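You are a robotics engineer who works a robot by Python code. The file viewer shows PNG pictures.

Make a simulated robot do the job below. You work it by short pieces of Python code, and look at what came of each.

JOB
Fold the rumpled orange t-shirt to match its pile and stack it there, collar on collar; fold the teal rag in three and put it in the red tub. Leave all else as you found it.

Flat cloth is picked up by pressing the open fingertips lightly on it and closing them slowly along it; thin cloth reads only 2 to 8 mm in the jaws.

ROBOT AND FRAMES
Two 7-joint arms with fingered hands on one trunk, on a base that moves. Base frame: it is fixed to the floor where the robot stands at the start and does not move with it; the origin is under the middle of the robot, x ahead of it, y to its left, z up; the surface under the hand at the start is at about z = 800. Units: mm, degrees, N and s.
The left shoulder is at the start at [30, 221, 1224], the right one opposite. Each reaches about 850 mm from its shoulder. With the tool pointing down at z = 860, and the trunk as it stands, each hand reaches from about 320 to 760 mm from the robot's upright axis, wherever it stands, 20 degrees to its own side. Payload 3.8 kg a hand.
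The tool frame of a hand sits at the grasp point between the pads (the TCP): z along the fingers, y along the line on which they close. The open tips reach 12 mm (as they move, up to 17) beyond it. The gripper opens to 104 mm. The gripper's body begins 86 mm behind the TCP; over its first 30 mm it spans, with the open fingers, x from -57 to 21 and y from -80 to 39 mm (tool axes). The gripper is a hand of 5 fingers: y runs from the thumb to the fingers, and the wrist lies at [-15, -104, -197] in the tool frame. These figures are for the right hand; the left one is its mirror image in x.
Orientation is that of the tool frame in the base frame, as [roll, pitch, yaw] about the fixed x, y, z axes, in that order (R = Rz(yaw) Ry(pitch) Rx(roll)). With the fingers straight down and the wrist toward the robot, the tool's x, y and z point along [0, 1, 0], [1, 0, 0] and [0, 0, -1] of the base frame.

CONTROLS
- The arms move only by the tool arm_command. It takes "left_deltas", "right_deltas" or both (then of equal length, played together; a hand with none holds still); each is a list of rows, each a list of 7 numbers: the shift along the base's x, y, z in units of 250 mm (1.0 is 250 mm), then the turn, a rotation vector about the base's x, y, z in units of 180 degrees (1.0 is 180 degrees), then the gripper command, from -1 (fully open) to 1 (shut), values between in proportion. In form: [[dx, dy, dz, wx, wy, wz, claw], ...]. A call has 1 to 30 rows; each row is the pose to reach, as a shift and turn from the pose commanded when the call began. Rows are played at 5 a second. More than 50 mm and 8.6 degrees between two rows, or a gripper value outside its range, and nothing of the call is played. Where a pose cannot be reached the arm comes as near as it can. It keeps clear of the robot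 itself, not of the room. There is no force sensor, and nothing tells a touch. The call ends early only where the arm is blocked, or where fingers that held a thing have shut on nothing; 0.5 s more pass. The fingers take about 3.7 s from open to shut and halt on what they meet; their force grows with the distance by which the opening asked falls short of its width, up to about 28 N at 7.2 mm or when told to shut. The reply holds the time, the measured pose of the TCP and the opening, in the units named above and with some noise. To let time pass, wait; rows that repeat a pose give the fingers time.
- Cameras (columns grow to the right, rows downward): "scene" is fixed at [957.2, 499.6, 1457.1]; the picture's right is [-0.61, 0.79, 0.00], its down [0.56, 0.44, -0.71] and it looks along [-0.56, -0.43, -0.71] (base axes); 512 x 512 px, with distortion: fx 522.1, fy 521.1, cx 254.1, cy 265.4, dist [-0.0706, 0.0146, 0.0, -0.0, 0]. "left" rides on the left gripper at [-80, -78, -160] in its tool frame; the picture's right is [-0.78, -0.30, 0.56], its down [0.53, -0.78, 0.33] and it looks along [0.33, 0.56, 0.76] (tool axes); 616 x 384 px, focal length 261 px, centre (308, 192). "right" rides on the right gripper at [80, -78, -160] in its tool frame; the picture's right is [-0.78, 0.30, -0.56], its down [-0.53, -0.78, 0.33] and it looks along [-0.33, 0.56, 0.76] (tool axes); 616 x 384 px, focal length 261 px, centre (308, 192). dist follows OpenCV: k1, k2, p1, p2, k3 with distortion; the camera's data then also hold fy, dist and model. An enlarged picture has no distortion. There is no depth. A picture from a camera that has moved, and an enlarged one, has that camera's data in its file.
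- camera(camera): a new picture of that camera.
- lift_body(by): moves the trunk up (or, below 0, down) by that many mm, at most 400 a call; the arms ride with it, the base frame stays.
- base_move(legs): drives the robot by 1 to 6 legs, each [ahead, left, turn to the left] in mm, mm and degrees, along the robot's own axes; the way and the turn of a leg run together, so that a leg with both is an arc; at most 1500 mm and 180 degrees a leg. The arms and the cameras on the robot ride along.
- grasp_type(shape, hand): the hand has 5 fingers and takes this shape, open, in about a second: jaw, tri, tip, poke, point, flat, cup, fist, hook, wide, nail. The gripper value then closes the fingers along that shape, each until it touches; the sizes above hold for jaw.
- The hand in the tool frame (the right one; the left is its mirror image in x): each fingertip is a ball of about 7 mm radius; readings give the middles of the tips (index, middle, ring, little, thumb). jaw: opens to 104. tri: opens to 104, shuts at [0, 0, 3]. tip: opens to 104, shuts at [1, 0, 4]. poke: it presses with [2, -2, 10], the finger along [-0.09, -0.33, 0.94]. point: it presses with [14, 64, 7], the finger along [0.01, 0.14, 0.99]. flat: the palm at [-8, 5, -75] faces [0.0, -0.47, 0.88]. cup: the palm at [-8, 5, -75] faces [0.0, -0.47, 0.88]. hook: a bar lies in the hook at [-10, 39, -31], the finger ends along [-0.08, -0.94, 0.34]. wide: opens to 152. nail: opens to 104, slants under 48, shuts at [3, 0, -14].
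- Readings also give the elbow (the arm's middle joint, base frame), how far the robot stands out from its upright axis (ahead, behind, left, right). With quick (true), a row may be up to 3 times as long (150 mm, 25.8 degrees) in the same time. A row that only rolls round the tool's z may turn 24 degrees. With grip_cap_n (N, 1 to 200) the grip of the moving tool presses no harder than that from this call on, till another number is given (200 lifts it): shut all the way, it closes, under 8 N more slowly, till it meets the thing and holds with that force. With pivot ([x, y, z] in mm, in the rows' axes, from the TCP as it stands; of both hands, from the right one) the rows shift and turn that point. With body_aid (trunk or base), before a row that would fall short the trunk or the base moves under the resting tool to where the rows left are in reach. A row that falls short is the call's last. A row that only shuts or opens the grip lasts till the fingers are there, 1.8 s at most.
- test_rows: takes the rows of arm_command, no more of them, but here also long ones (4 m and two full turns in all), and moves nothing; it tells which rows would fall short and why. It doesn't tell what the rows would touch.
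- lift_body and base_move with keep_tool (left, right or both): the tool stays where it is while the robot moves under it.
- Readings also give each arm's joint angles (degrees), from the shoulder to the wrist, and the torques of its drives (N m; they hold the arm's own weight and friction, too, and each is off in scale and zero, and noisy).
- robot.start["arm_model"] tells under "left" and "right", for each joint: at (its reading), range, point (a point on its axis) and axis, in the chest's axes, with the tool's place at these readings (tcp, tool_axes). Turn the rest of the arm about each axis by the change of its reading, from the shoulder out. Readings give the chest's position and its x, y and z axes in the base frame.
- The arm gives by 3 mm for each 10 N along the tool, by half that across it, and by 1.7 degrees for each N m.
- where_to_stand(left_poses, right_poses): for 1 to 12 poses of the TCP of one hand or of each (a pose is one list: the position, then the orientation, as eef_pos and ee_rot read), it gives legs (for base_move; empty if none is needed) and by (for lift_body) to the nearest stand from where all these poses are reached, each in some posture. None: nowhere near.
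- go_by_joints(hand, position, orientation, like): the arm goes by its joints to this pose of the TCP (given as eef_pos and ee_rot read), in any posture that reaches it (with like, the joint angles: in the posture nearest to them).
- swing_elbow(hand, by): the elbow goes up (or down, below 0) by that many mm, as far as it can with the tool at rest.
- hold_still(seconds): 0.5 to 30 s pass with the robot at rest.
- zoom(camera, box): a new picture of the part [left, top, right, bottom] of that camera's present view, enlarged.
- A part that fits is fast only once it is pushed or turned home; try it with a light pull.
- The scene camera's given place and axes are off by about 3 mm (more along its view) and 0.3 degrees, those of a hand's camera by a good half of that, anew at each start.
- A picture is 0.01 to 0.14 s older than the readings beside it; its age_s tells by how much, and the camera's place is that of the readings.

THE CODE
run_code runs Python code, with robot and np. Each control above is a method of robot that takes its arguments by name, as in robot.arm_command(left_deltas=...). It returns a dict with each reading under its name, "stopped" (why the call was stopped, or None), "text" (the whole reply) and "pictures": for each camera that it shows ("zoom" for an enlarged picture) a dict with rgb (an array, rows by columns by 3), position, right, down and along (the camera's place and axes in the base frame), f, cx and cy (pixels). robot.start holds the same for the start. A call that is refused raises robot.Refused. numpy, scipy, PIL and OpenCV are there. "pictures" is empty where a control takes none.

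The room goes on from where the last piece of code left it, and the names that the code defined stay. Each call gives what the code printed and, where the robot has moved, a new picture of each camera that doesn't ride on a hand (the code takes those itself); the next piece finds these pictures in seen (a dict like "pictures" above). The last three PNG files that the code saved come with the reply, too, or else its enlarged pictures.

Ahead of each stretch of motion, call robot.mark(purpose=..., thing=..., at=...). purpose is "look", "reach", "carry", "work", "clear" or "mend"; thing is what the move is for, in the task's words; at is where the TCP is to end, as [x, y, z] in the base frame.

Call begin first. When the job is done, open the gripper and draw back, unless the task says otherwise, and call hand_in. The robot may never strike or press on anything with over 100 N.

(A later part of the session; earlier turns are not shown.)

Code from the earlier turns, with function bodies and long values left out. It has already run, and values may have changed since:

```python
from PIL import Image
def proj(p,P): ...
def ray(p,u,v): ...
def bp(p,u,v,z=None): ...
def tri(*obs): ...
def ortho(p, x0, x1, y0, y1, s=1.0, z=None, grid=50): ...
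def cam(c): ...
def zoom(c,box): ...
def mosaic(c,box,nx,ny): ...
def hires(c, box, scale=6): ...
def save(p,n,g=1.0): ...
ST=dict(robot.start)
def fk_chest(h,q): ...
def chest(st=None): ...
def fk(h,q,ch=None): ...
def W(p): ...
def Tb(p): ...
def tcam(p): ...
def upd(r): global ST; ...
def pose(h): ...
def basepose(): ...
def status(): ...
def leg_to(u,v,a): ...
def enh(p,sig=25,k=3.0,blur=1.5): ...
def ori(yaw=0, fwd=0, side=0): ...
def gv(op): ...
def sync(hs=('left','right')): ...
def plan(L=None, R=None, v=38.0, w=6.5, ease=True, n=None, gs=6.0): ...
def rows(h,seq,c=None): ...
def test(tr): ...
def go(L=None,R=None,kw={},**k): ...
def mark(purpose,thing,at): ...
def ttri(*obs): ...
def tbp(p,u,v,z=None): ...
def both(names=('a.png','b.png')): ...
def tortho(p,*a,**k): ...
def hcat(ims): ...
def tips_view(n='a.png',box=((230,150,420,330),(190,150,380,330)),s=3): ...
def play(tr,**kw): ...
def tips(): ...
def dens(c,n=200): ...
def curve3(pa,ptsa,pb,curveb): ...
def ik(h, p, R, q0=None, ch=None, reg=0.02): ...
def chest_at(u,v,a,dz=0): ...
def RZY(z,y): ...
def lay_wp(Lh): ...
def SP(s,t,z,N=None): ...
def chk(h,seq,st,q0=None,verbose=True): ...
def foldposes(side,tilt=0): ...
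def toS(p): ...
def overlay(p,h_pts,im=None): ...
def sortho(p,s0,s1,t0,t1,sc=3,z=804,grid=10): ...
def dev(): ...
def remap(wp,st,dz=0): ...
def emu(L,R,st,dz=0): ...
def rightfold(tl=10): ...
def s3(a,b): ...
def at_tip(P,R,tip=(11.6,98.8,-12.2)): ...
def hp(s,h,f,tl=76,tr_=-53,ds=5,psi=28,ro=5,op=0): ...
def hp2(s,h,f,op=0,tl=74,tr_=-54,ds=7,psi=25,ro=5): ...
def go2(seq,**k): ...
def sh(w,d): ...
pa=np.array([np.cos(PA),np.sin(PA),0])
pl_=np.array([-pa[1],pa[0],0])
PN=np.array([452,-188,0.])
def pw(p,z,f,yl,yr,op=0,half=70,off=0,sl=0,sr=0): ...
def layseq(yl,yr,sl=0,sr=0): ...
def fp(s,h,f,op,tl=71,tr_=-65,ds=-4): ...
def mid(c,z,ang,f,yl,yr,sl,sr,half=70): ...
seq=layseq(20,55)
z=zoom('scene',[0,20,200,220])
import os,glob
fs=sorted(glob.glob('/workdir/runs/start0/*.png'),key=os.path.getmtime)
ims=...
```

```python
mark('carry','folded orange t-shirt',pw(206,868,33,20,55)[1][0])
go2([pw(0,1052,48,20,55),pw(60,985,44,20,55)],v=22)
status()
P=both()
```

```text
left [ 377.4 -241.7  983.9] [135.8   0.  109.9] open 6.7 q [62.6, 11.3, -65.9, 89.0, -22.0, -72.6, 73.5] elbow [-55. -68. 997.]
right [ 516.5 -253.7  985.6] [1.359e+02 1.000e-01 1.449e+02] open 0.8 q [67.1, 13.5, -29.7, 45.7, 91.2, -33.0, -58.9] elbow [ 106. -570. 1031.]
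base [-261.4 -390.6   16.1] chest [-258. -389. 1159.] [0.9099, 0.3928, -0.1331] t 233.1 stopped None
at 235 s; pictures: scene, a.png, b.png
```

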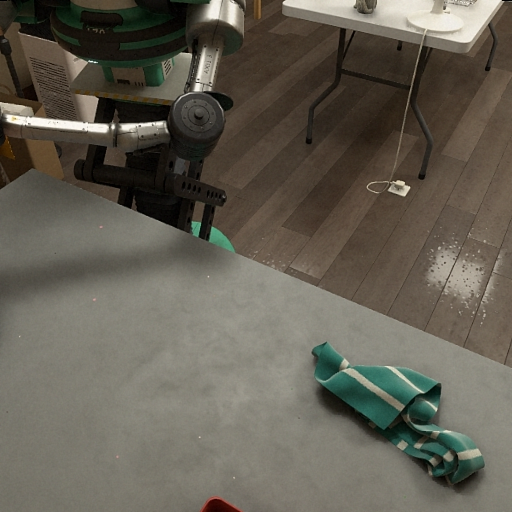

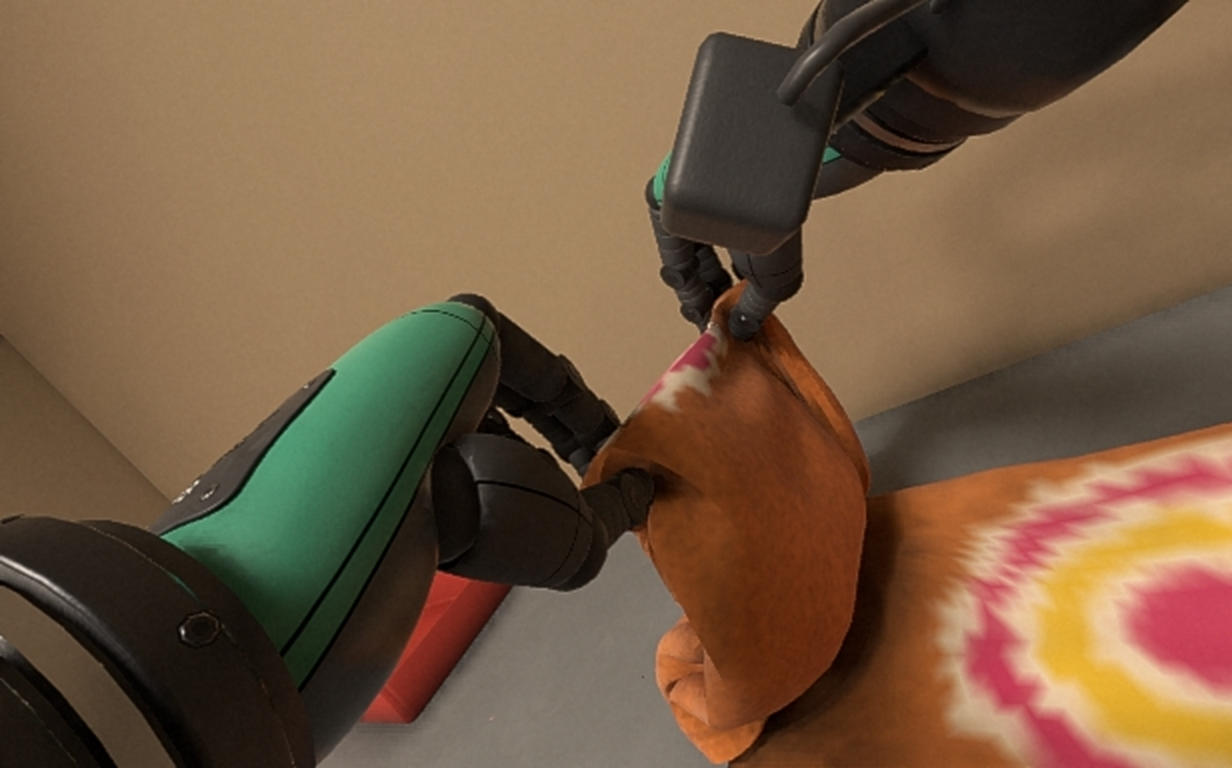

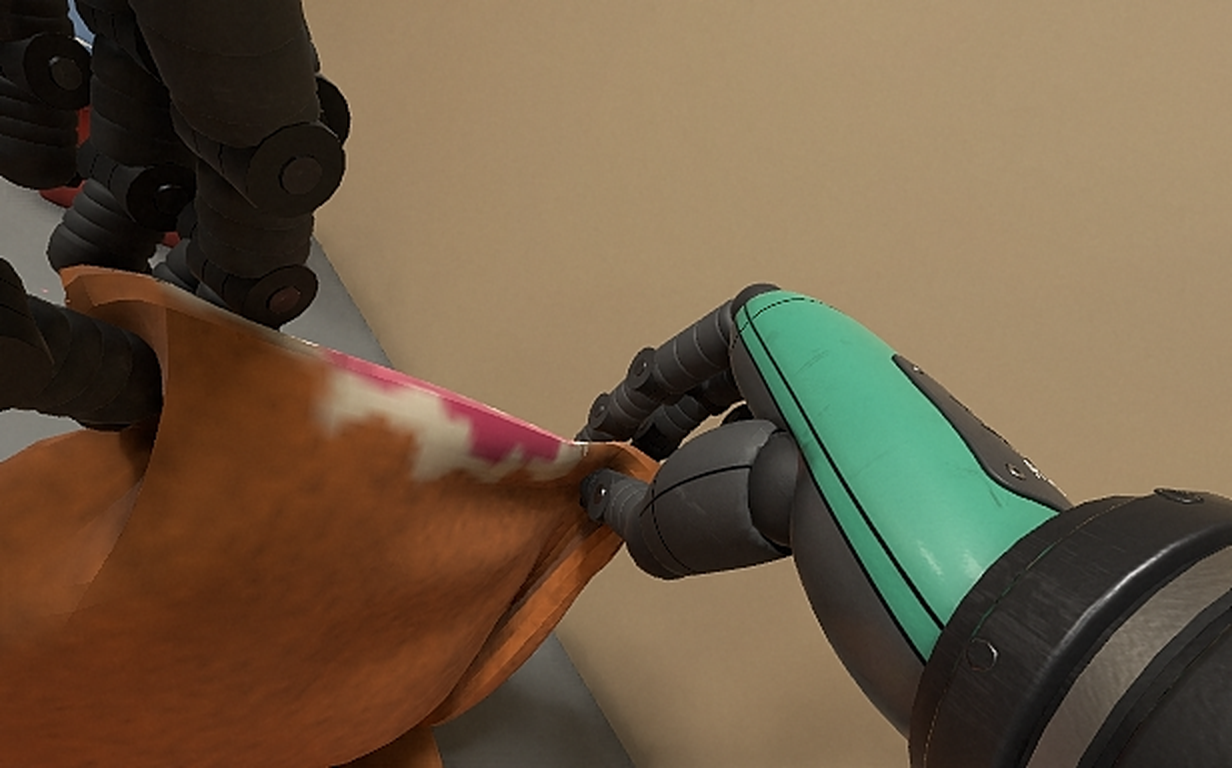

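```python
def toP(q):
    d=np.array(q)-PN; return np.array([-d@pa, d@pl_, q[2]])
for px in [(657,660),(725,762),(683,618),(758,735),(730,766),(865,497),(1232,423),(1180,625)]:
    print(px,[toP(tbp(P[0],px[0]/2,px[1]/2,z)).round() for z in (832,850,865)])
z=zoom('left',[290,250,450,384]); save(z,'z.png')
```

```text
(657, 660) [array([-81.,  28., 832.]), array([-56.,  42., 850.]), array([-36.,  53., 865.])]
(725, 762) [array([  0.,  81., 832.]), array([ 18.,  90., 850.]), array([ 32.,  98., 865.])]
(683, 618) [array([-75.,  -5., 832.]), array([-51.,  12., 850.]), array([-32.,  25., 865.])]
(758, 735) [array([ 14.,  67., 832.]), array([ 31.,  77., 850.]), array([ 44.,  85., 865.])]
(730, 766) [array([  4.,  83., 832.]), array([ 21.,  92., 850.]), array([ 35.,  99., 865.])]
(865, 497) [array([ 42., -95., 832.]), array([ 56., -71., 850.]), array([ 68., -51., 865.])]
(1232, 423) [array([210., -94., 832.]), array([209., -70., 850.]), array([209., -50., 865.])]
(1180, 625) [array([173.,   9., 832.]), array([175.,  25., 850.]), array([178.,  37., 865.])]
at 238 s; pictures: z.png
```

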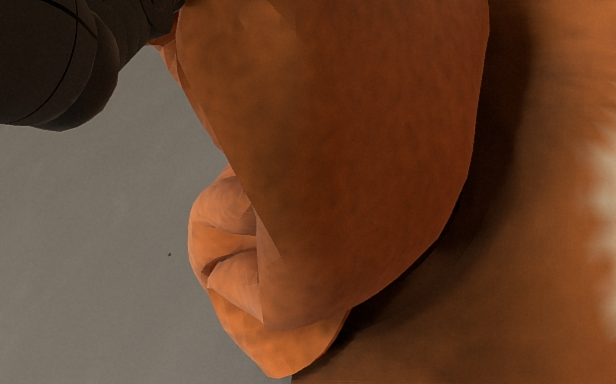

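```python
go2([pw(110,940,41,20,55),pw(195,878,34,20,55)],v=22)
status()
P=both()
```

```text
left [ 365.2 -376.4  877.9] [145.9   0.2 110.3] open 6.7 q [67.7, -9.2, -83.9, 64.9, -12.6, -77.1, 89.0] elbow [ -23. -169. 1016.]
right [ 504.3 -388.1  878.2] [146.    0.  144.6] open 0.3 q [56.8, 26.6, -28.5, 49.7, 96.6, -41.1, -64.3] elbow [  84. -643.  999.]
base [-261.4 -390.6   16.2] chest [-258. -389. 1159.] [0.9099, 0.3928, -0.1332] t 240.1 stopped None
at 240 s; pictures: scene, a.png, b.png
```

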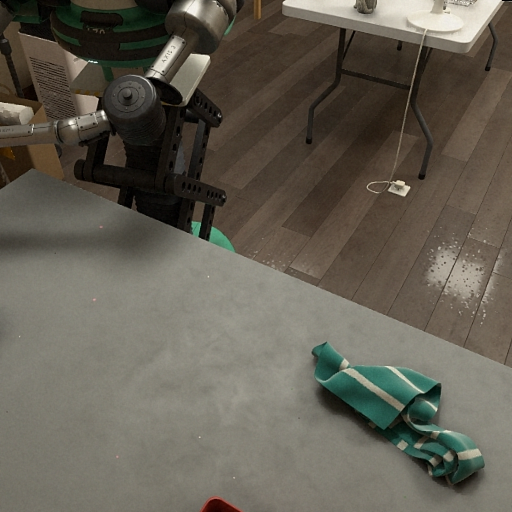

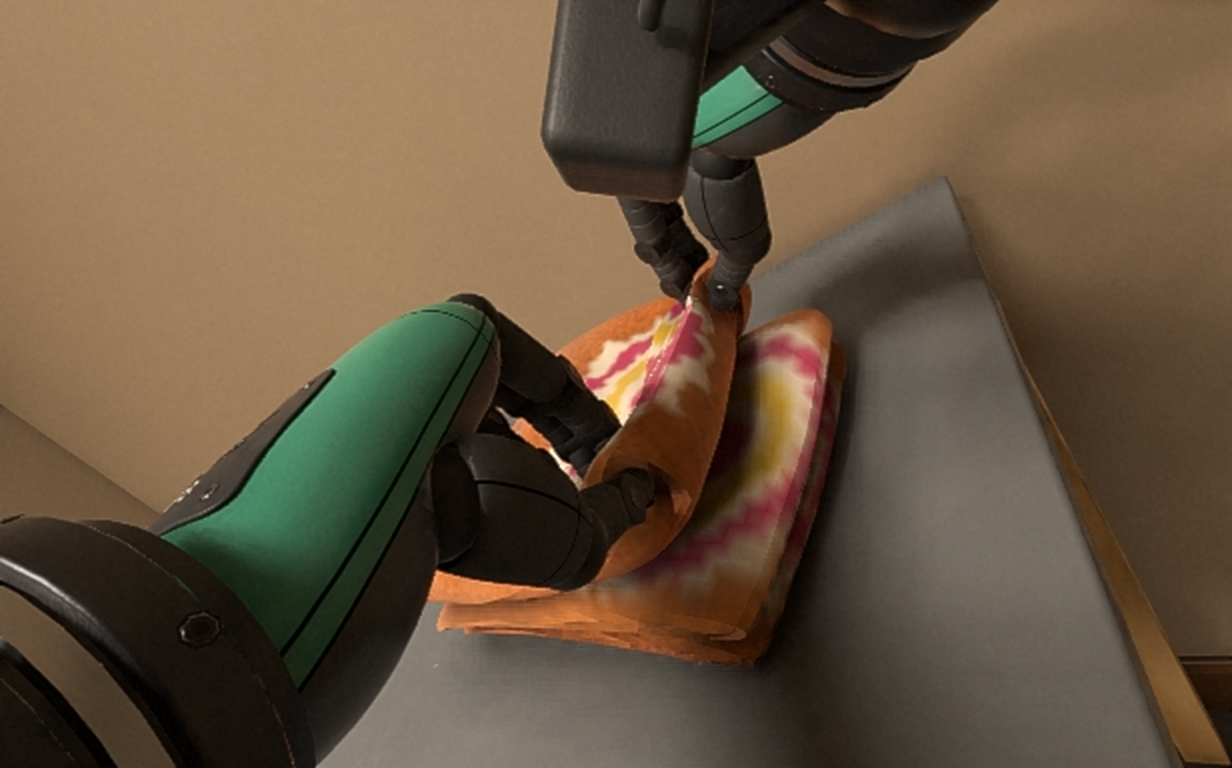

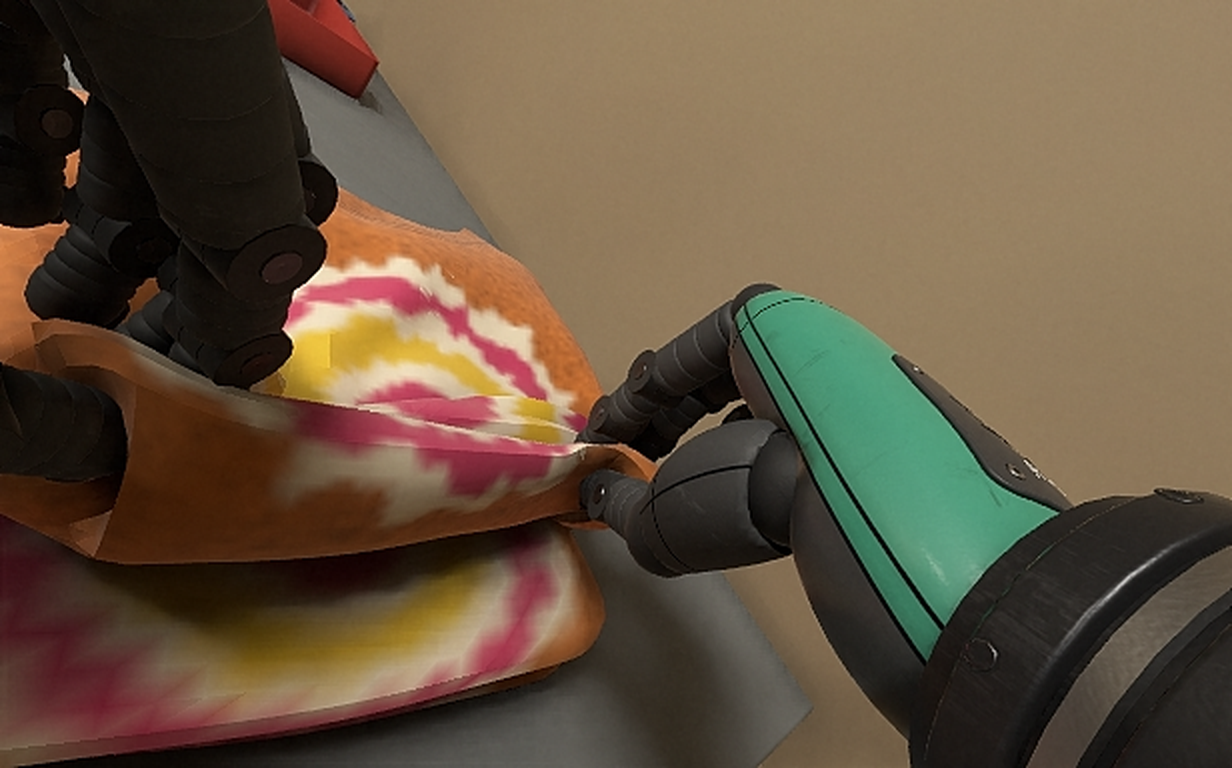

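```python
PA=P
def show(pic,pts,zs):
    for px in pts: print(px,[toP(tbp(pic,px[0]/2,px[1]/2,z)).round().tolist() for z in zs])
print('left'); show(P[0],[(830,320),(745,637),(752,665),(440,630),(445,603),(430,601),(560,352),(662,298),(805,308)],(803,815,830,850))
print('right'); show(P[1],[(600,640),(0,745),(465,230),(340,187),(530,270),(600,395),(80,92),(400,262)],(830,850,865))
print('corner',toP(ttri((P[0],830/2,322/2),(P[1],600/2,640/2))[0]) if isinstance(ttri((P[0],830/2,322/2),(P[1],600/2,640/2)),tuple) else toP(ttri((P[0],830/2,322/2),(P[1],600/2,640/2))))
print('tablecorner',ttri((P[0],946/2,177/2),(P[1],812/2,710/2)))
z=zoom('right',[0,20,310,230]); save(z,'z.png')
z2=zoom('left',[190,130,440,350]); save(z2,'c.png')
```

```text
left
(830, 320) [[211.0, -125.0, 803.0], [220.0, -103.0, 815.0], [231.0, -75.0, 830.0], [246.0, -39.0, 850.0]]
(745, 637) [[204.0, 87.0, 803.0], [214.0, 93.0, 815.0], [225.0, 101.0, 830.0], [241.0, 112.0, 850.0]]
(752, 665) [[210.0, 97.0, 803.0], [219.0, 103.0, 815.0], [230.0, 110.0, 830.0], [246.0, 119.0, 850.0]]
(440, 630) [[-50.0, 92.0, 803.0], [-22.0, 98.0, 815.0], [14.0, 106.0, 830.0], [61.0, 116.0, 850.0]]
(445, 603) [[-70.0, 72.0, 803.0], [-40.0, 79.0, 815.0], [-3.0, 89.0, 830.0], [46.0, 101.0, 850.0]]
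(430, 601) [[-99.0, 70.0, 803.0], [-67.0, 78.0, 815.0], [-27.0, 87.0, 830.0], [26.0, 100.0, 850.0]]
(560, 352) [[-240.0, -338.0, 803.0], [-198.0, -300.0, 815.0], [-145.0, -253.0, 830.0], [-75.0, -190.0, 850.0]]
(662, 298) [[-29.0, -332.0, 803.0], [-3.0, -295.0, 815.0], [31.0, -248.0, 830.0], [75.0, -186.0, 850.0]]
(805, 308) [[189.0, -155.0, 803.0], [199.0, -131.0, 815.0], [213.0, -100.0, 830.0], [231.0, -60.0, 850.0]]
right
(600, 640) [[230.0, -88.0, 830.0], [238.0, -64.0, 850.0], [244.0, -46.0, 865.0]]
(0, 745) [[227.0, 65.0, 830.0], [236.0, 67.0, 850.0], [242.0, 68.0, 865.0]]
(465, 230) [[-148.0, -151.0, 830.0], [-85.0, -118.0, 850.0], [-38.0, -93.0, 865.0]]
(340, 187) [[-103.0, -35.0, 830.0], [-46.0, -19.0, 850.0], [-4.0, -6.0, 865.0]]
(530, 270) [[-131.0, -221.0, 830.0], [-71.0, -177.0, 850.0], [-25.0, -145.0, 865.0]]
(600, 395) [[55.0, -202.0, 830.0], [89.0, -162.0, 850.0], [114.0, -131.0, 865.0]]
(80, 92) [[-61.0, 88.0, 830.0], [-11.0, 87.0, 850.0], [27.0, 86.0, 865.0]]
(400, 262) [[-26.0, -62.0, 830.0], [20.0, -42.0, 850.0], [54.0, -27.0, 865.0]]
corner [ 220.51117395 -107.0260817   812.7       ]
tablecorner (array([ 695.5, -492.2,  802.1]), array([1.8, 1.8]))
at 240 s; pictures: z.png, c.png
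```

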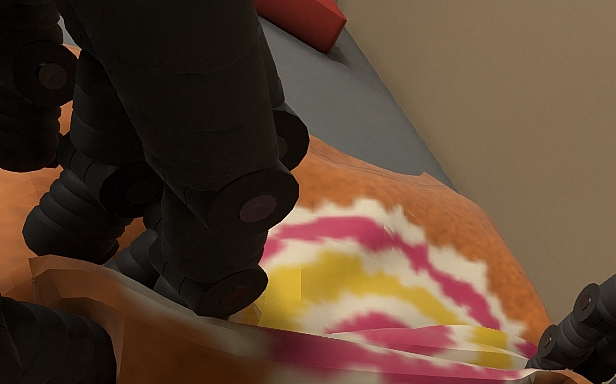

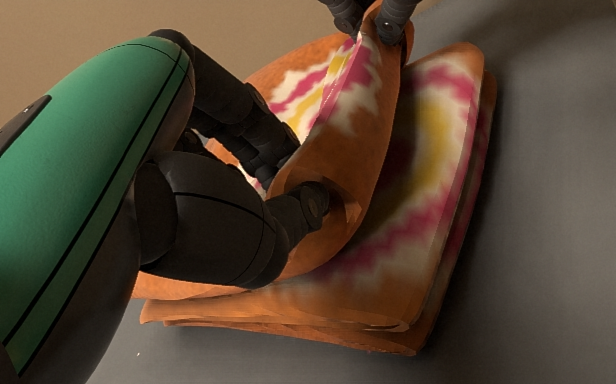

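```python
go2([pw(215,862,30,20,55)],v=14)
mark('clear','folded orange t-shirt',pw(262,980,8,20,55)[1][0])
seq=[pw(219,863,29,20,55,op=28),pw(256,872,27,20,55,op=34),pw(266,905,22,20,55,op=38),pw(250,1000,8,20,55,op=42)]
tr=plan(L=[a for a,b in seq],R=[b for a,b in seq],v=22,gs=6); t=test(tr); print(t)
if t.startswith('every'): play(tr)
status()
P=both()
```

```text
every row is in reach
left [ 360.3 -431.3 1000.5] [1.721e+02 1.000e-01 1.100e+02] open 42.0 q [97.6, -21.7, -83.8, 46.1, 43.0, -80.2, 73.6] elbow [   5. -223. 1159.]
right [ 499.7 -443.5 1000.7] [172.    0.2 145. ] open 41.7 q [83.0, 30.3, -43.6, 44.2, 78.2, -68.8, -37.1] elbow [ 125. -643. 1110.]
base [-261.4 -390.6   16.1] chest [-259. -390. 1160.] [0.9101, 0.3929, -0.1318] t 245.3 stopped None
at 245 s; pictures: scene, a.png, b.png
```

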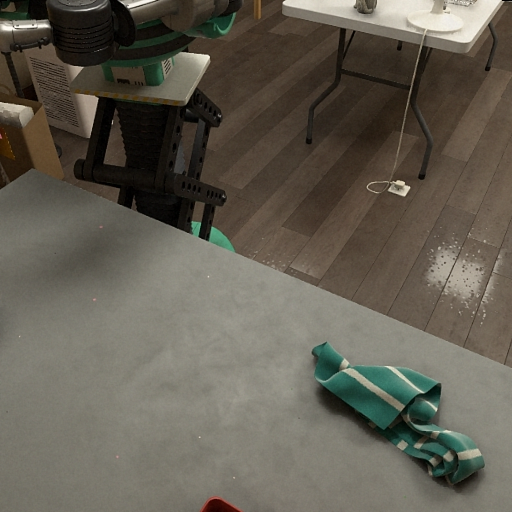

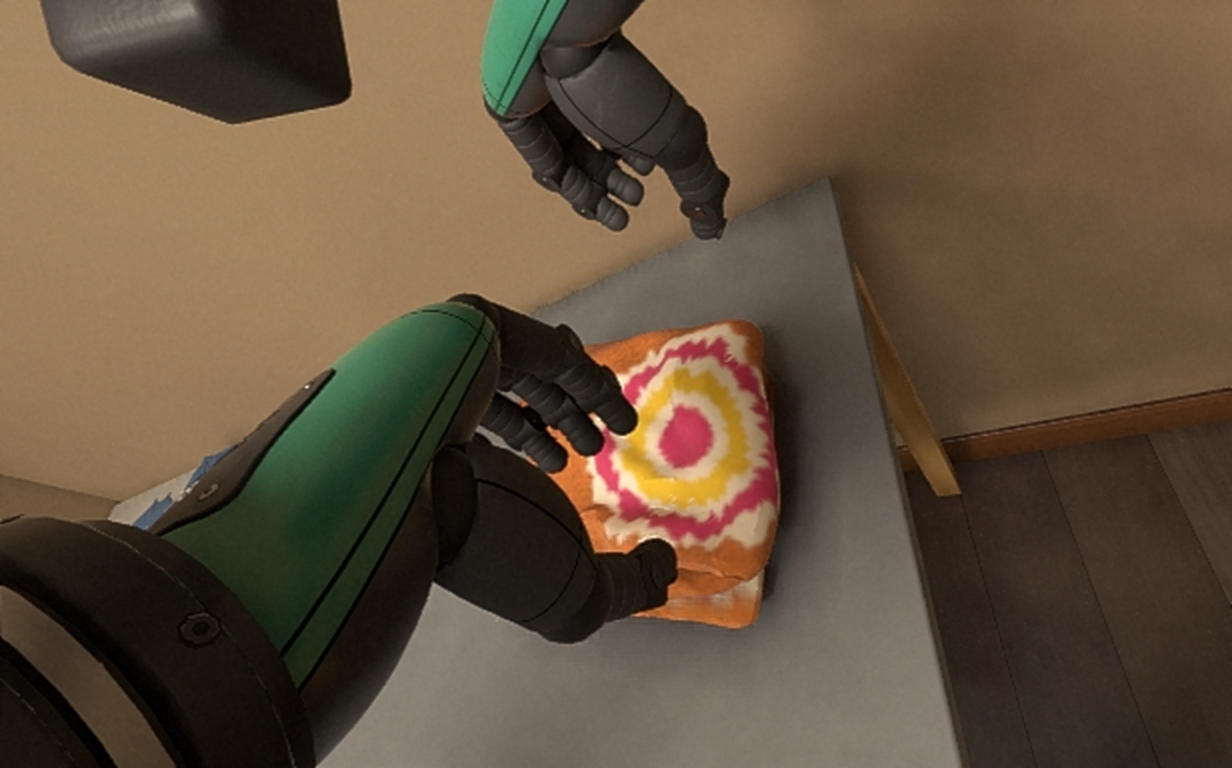

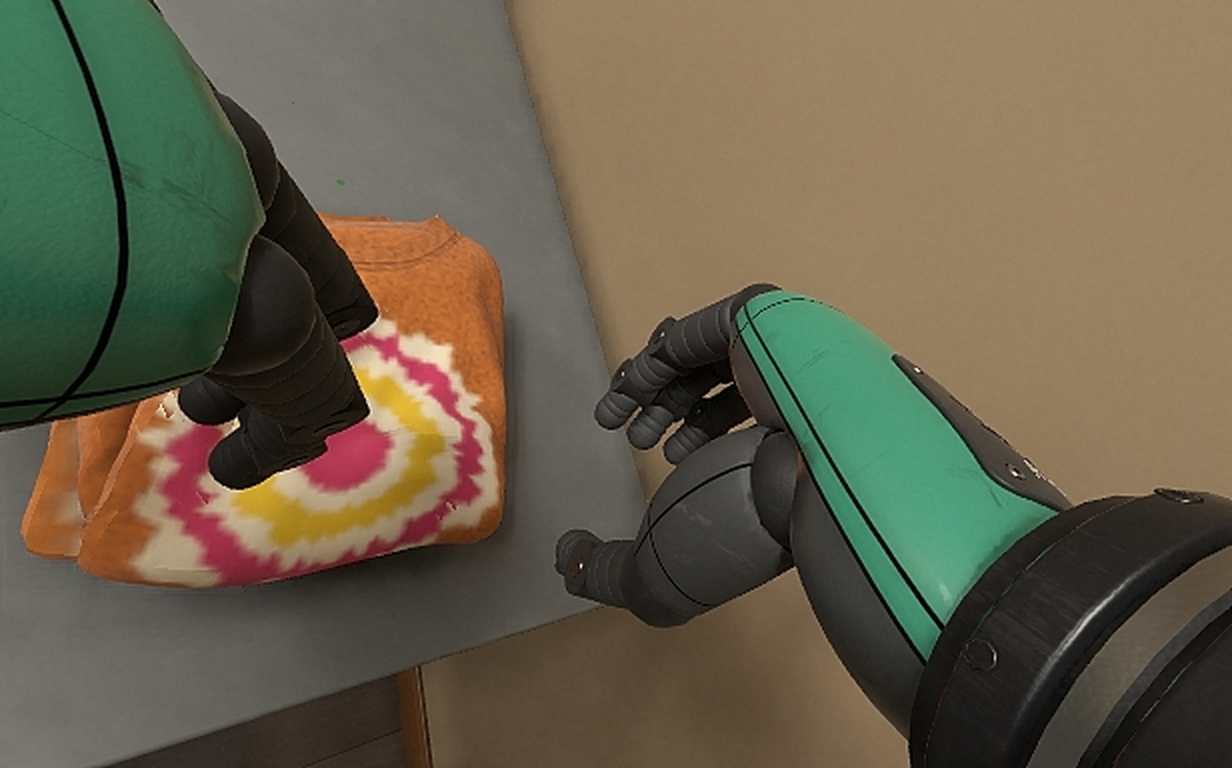

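```python
PB=P
mark('clear','folded orange t-shirt',[310,-120,1030])
go(L=[([325,-330,1020],ori(12,2),46),([310,-120,1030],ori(0,-10),46)])
status()
PC=[cam('left'),cam('right')]
def pbox(pic,z=850,m=20):
    pts=np.array([proj(pic,W(PN-p*pa+l*pl_+[0,0,zz])) for p in(-30,250) for l in(-115,115) for zz in (800,870)])
    a=pts.min(0);b=pts.max(0); return [int(max(0,a[0])),int(max(0,a[1])),int(min(616,b[0])),int(min(384,b[1]))]
print(pbox(PC[0]),pbox(PC[1]))
ZA=zoom('left',pbox(PC[0])); ZB=zoom('right',pbox(PC[1]))
Image.fromarray(ZA['rgb']).resize((ZA['rgb'].shape[1]*2,ZA['rgb'].shape[0]*2),Image.LANCZOS).save('a.png')
Image.fromarray(ZB['rgb']).resize((ZB['rgb'].shape[1]*2,ZB['rgb'].shape[0]*2),Image.LANCZOS).save('b.png')
```

```text
left [ 309.3 -119.6 1029.8] [-170.     0.4   89.9] open 45.4 q [99.0, 28.8, -77.0, 73.1, 75.0, -79.3, 27.6] elbow [ -56.   20. 1168.]
right [ 499.9 -443.1 1000.7] [171.9   0.2 145. ] open 41.7 q [83.0, 30.4, -43.6, 44.4, 78.2, -68.8, -37.0] elbow [ 126. -644. 1109.]
base [-261.4 -390.6   16.1] chest [-259. -389. 1160.] [0.91, 0.3928, -0.1329] t 247.7 stopped None
[319, 0, 616, 218] [0, 27, 268, 321]
at 248 s; pictures: scene, a.png, b.png
```

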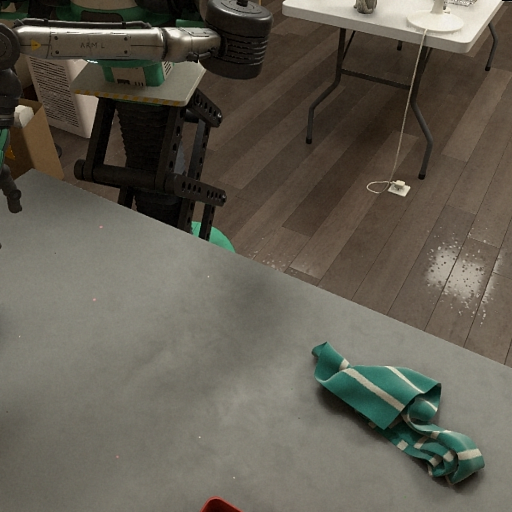

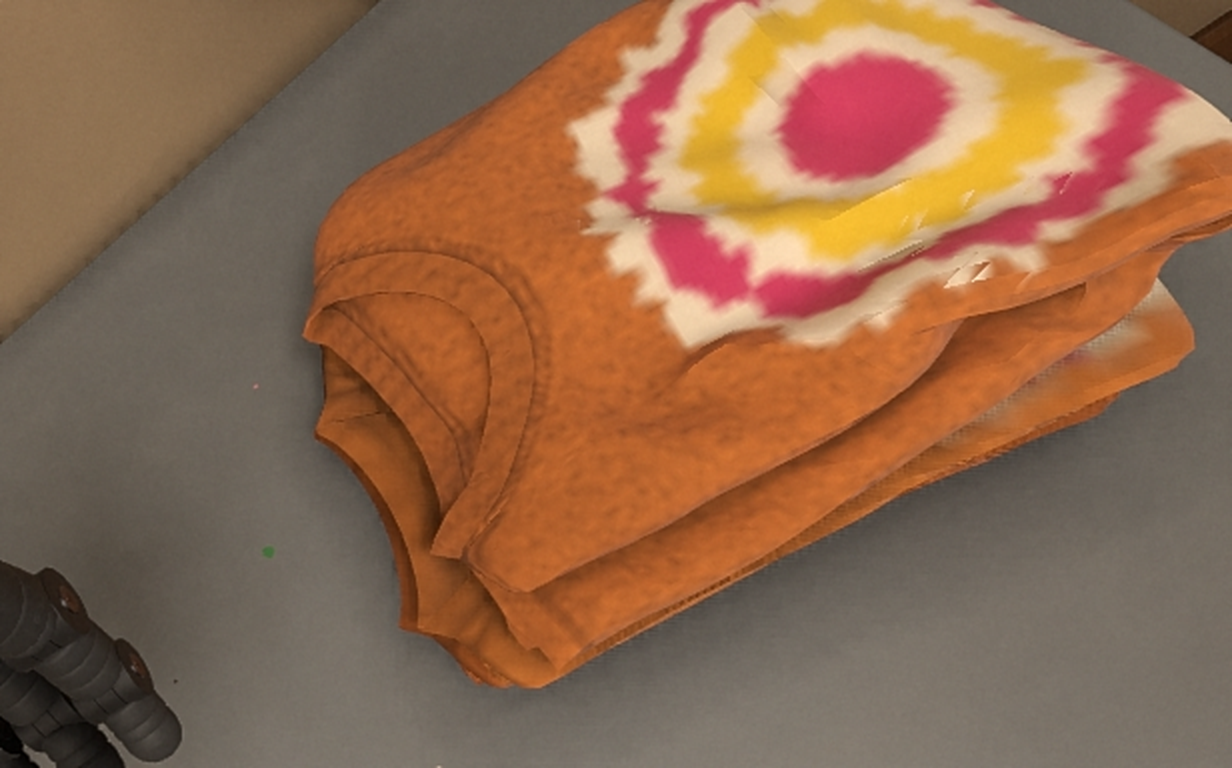

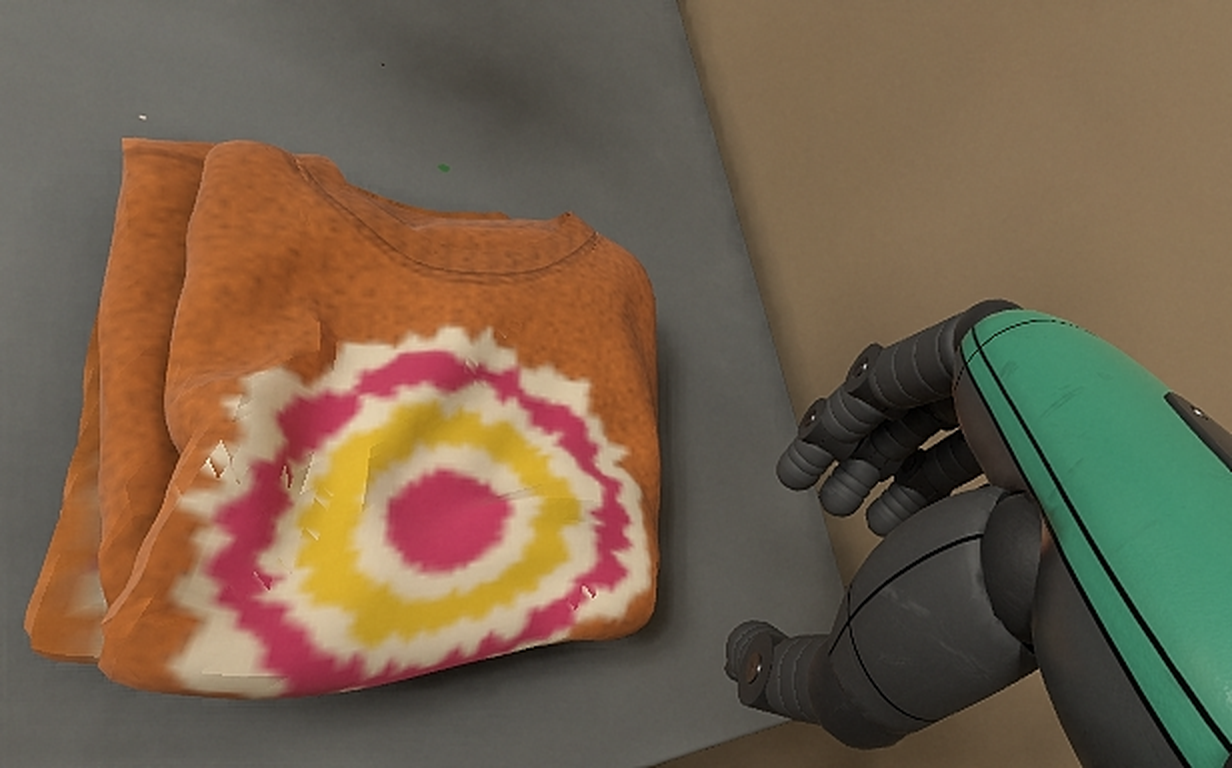

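```python
def T3(a,b):
    r=ttri((ZA,a[0]/2,a[1]/2),(ZB,b[0]/2,b[1]/2)); return toP(r[0]).round(1),r[1]
for n,a,b in [('top far neck',(305,335),(568,213)),('top near neck',(433,553),(298,158)),('pile far neck',(317,435),(508,214)),('pile near neck',(403,627),(330,158)),('hem corner',(556,670),(122,139)),('top near shoulder',(525,592),(215,147)),('print c',(865,115),(447,520)),('pile fold near corner',(1193,345),(28,640)),('green speck',(268,552),(443,168)),('white speck',(439,767),(142,118)),('collar low',(520,330),(455,273)),('white tip',(690,347),(337,347))]:
    print(n,T3(a,b))
for zz,n in((868,'a.png'),(828,'b.png')):
    o=[tortho(p,310,590,-450,-140,2.4,z=zz,grid=20) for p in (ZA,ZB)]
    print(type(o[0]))
    im=np.hstack([np.array(x) if not isinstance(x,dict) else x['rgb'] for x in o]); Image.fromarray(im).save(n)
```

```text
top far neck (array([  6.5, -68.7, 863.2]), array([3., 3.]))
top near neck (array([ 11. ,  48.9, 854.9]), array([1.1, 1.1]))
pile far neck (array([-11.9, -45.5, 829.6]), array([4.2, 4.2]))
pile near neck (array([-19.6,  46.4, 821.6]), array([10.7, 10.7]))
hem corner (array([ 27.3, 107.2, 852.9]), array([2., 2.]))
top near shoulder (array([ 30.9,  79.4, 865.7]), array([2.9, 2.9]))
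print c (array([191.6,  -8.6, 869.7]), array([1.5, 1.5]))
pile fold near corner (array([222. ,  99.7, 841.5]), array([1.4, 1.4]))
green speck (array([-59.6, -17.7, 804.8]), array([2.5, 2.5]))
white speck (array([-31.3, 111.8, 806. ]), array([2.3, 2.3]))
collar low (array([ 74. ,  -8.8, 872.9]), array([3.2, 3.2]))
white tip (array([116.1,  30.4, 864.3]), array([0.7, 0.7]))
<class 'PIL.Image.Image'>
<class 'PIL.Image.Image'>
at 248 s; pictures: a.png, b.png
```

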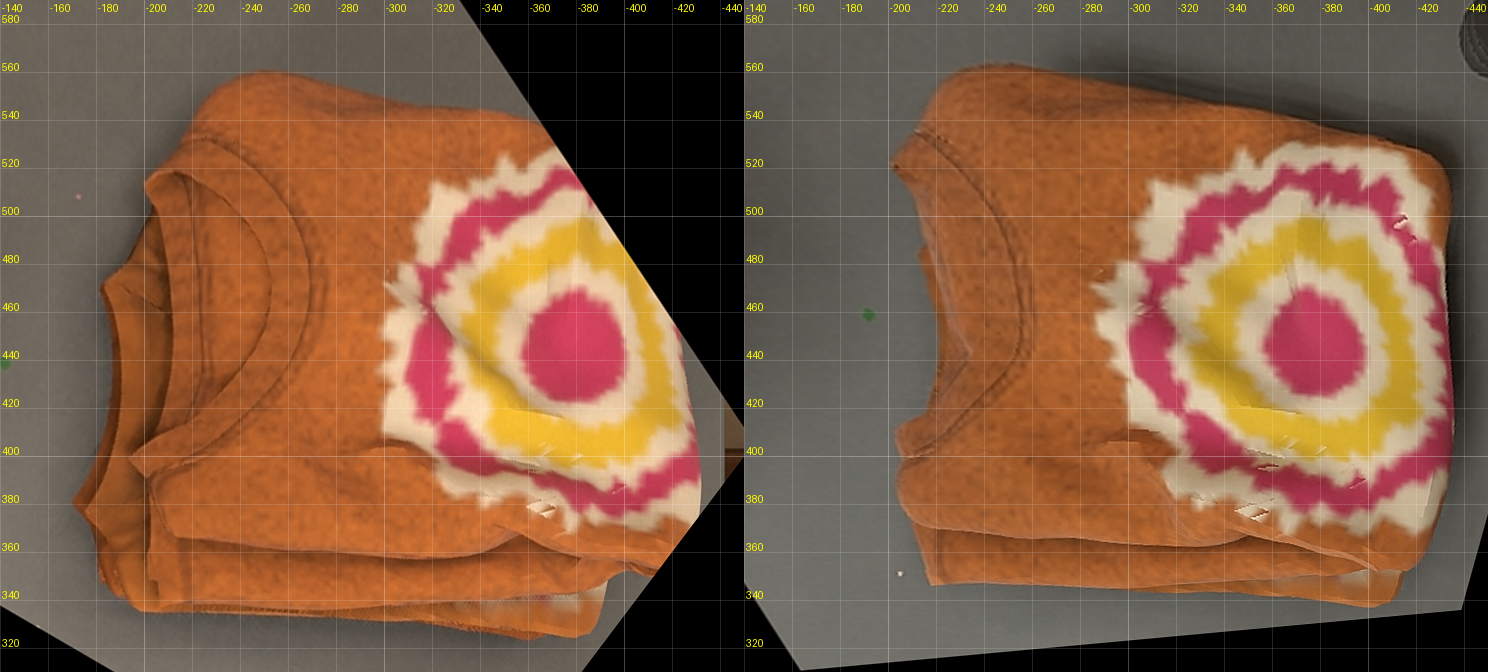

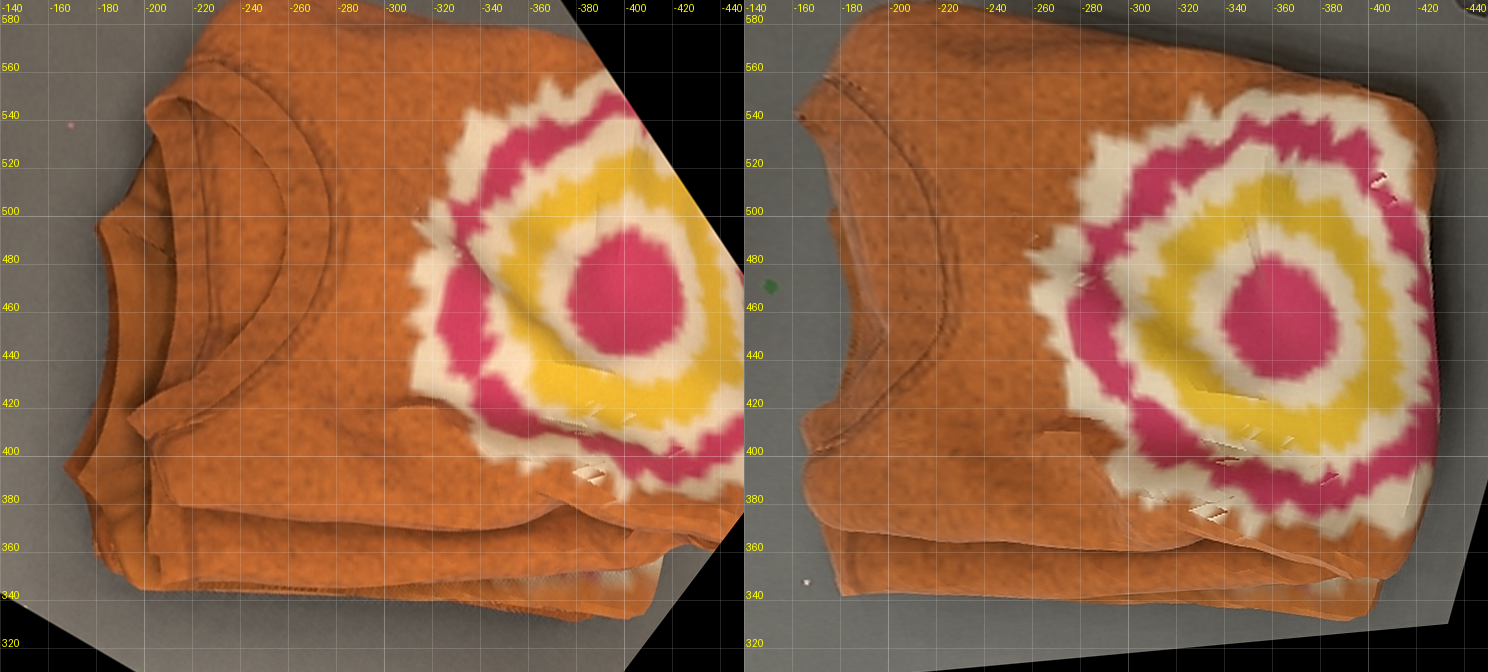

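```python
def PP(p,l,z): return PN-p*pa+l*pl_+[0,0,z]
Rp=ori(-6,0)
mark('work','orange t-shirt on its pile',PP(233,-6,846))
tr=plan(R=[(PP(274,-10,900),Rp,104),(PP(272,-10,848),Rp,104),(PP(255,-9,846),Rp,104)],v=30,gs=9); t=test(tr); print(t)
if t.startswith('every'): play(tr)
status()
PD=both()
```

```text
every row is in reach
left [ 309.8 -120.4 1029.6] [-170.1    0.3   90. ] open 45.4 q [98.9, 28.7, -77.1, 73.1, 74.8, -79.2, 27.7] elbow [ -55.   20. 1168.]
right [ 439.1 -443.7  846.3] [1.799e+02 1.000e-01 8.430e+01] open 98.0 q [64.8, 35.7, -57.5, 76.2, 31.2, -72.9, 57.2] elbow [  94. -674. 1033.]
base [-261.4 -390.6   16.1] chest [-259. -389. 1160.] [0.9101, 0.3928, -0.132] t 251.1 stopped None
at 251 s; pictures: scene, a.png, b.png
```

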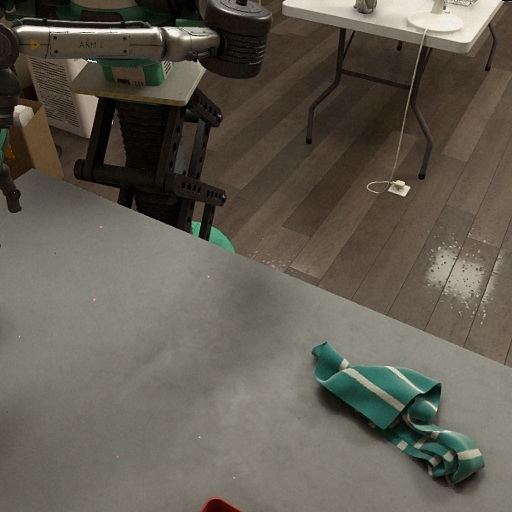

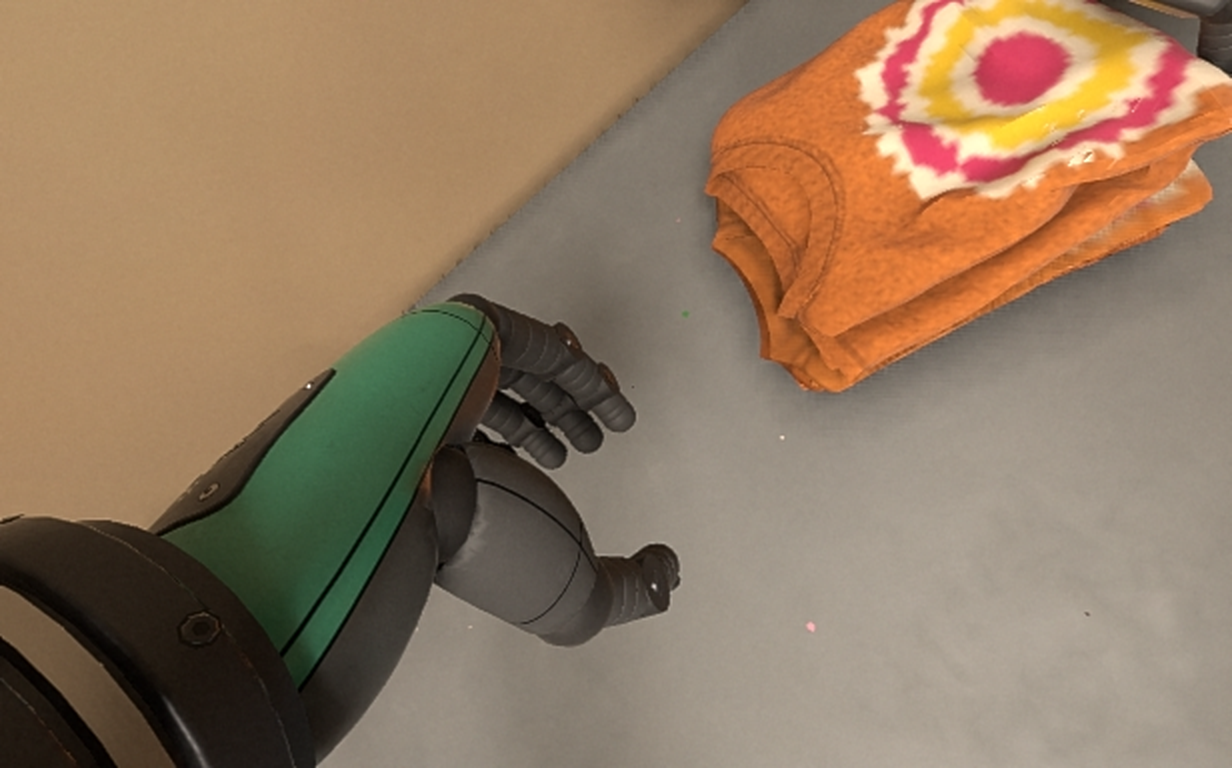

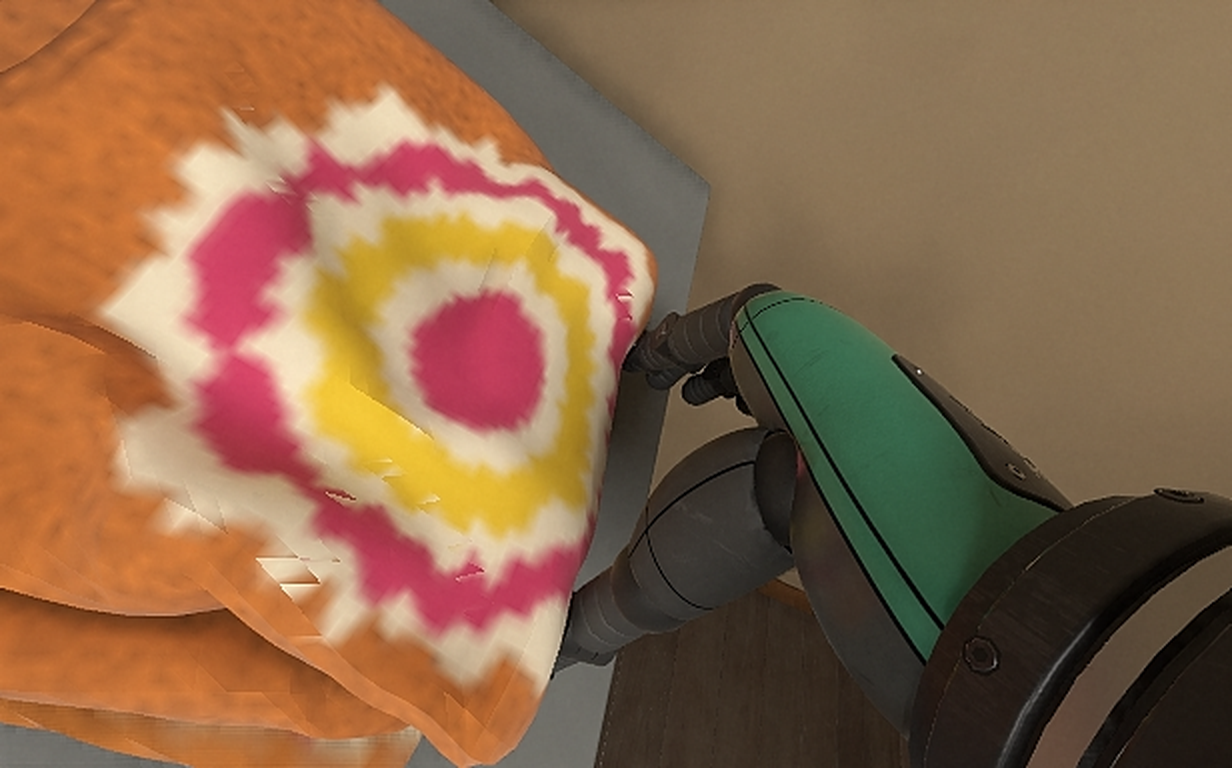

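```python
bx=[319,0,616,218]
Z0=zoom('left',bx)
go(R=[(PP(240,-6,846),Rp,104)],v=4)
Z1_=zoom('left',bx); r=cam('right')
Image.fromarray(np.hstack([Z0['rgb'],Z1_['rgb']])).resize((1848,576),Image.LANCZOS).save('a.png')
Image.fromarray(r['rgb']).resize((1232,768),Image.LANCZOS).save('b.png')
import cv2
def flow(A_,B_,pts):
    a=cv2.cvtColor(A_['rgb'],cv2.COLOR_RGB2GRAY);b=cv2.cvtColor(B_['rgb'],cv2.COLOR_RGB2GRAY)
    p=np.array(pts,np.float32).reshape(-1,1,2)
    q,s,e=cv2.calcOpticalFlowPyrLK(a,b,p,None,winSize=(21,21),maxLevel=3)
    return p[:,0],q[:,0]
pts=[(153,167),(217,276),(159,217),(202,313),(432,57),(345,173),(278,335),(596,172)]
zs=[863,855,828,828,870,864,853,835]
p,q=flow(Z0,Z1_,pts)
for a,b,z_ in zip(p,q,zs): print(a,(toP(tbp(Z1_,*b,z_))-toP(tbp(Z0,*a,z_))).round(1))
```

```text
[153. 167.] [-3.2  0.8  0. ]
[217. 276.] [-3.7  0.3  0. ]
[159. 217.] [-3.3  0.4  0. ]
[202. 313.] [-3.4  0.2  0. ]
[432.  57.] [20.2 21.4  0. ]
[345. 173.] [-5.2  0.5  0. ]
[278. 335.] [-3.6  0.2  0. ]
[596. 172.] [-4.   0.5  0. ]
at 253 s; pictures: scene, a.png, b.png
```

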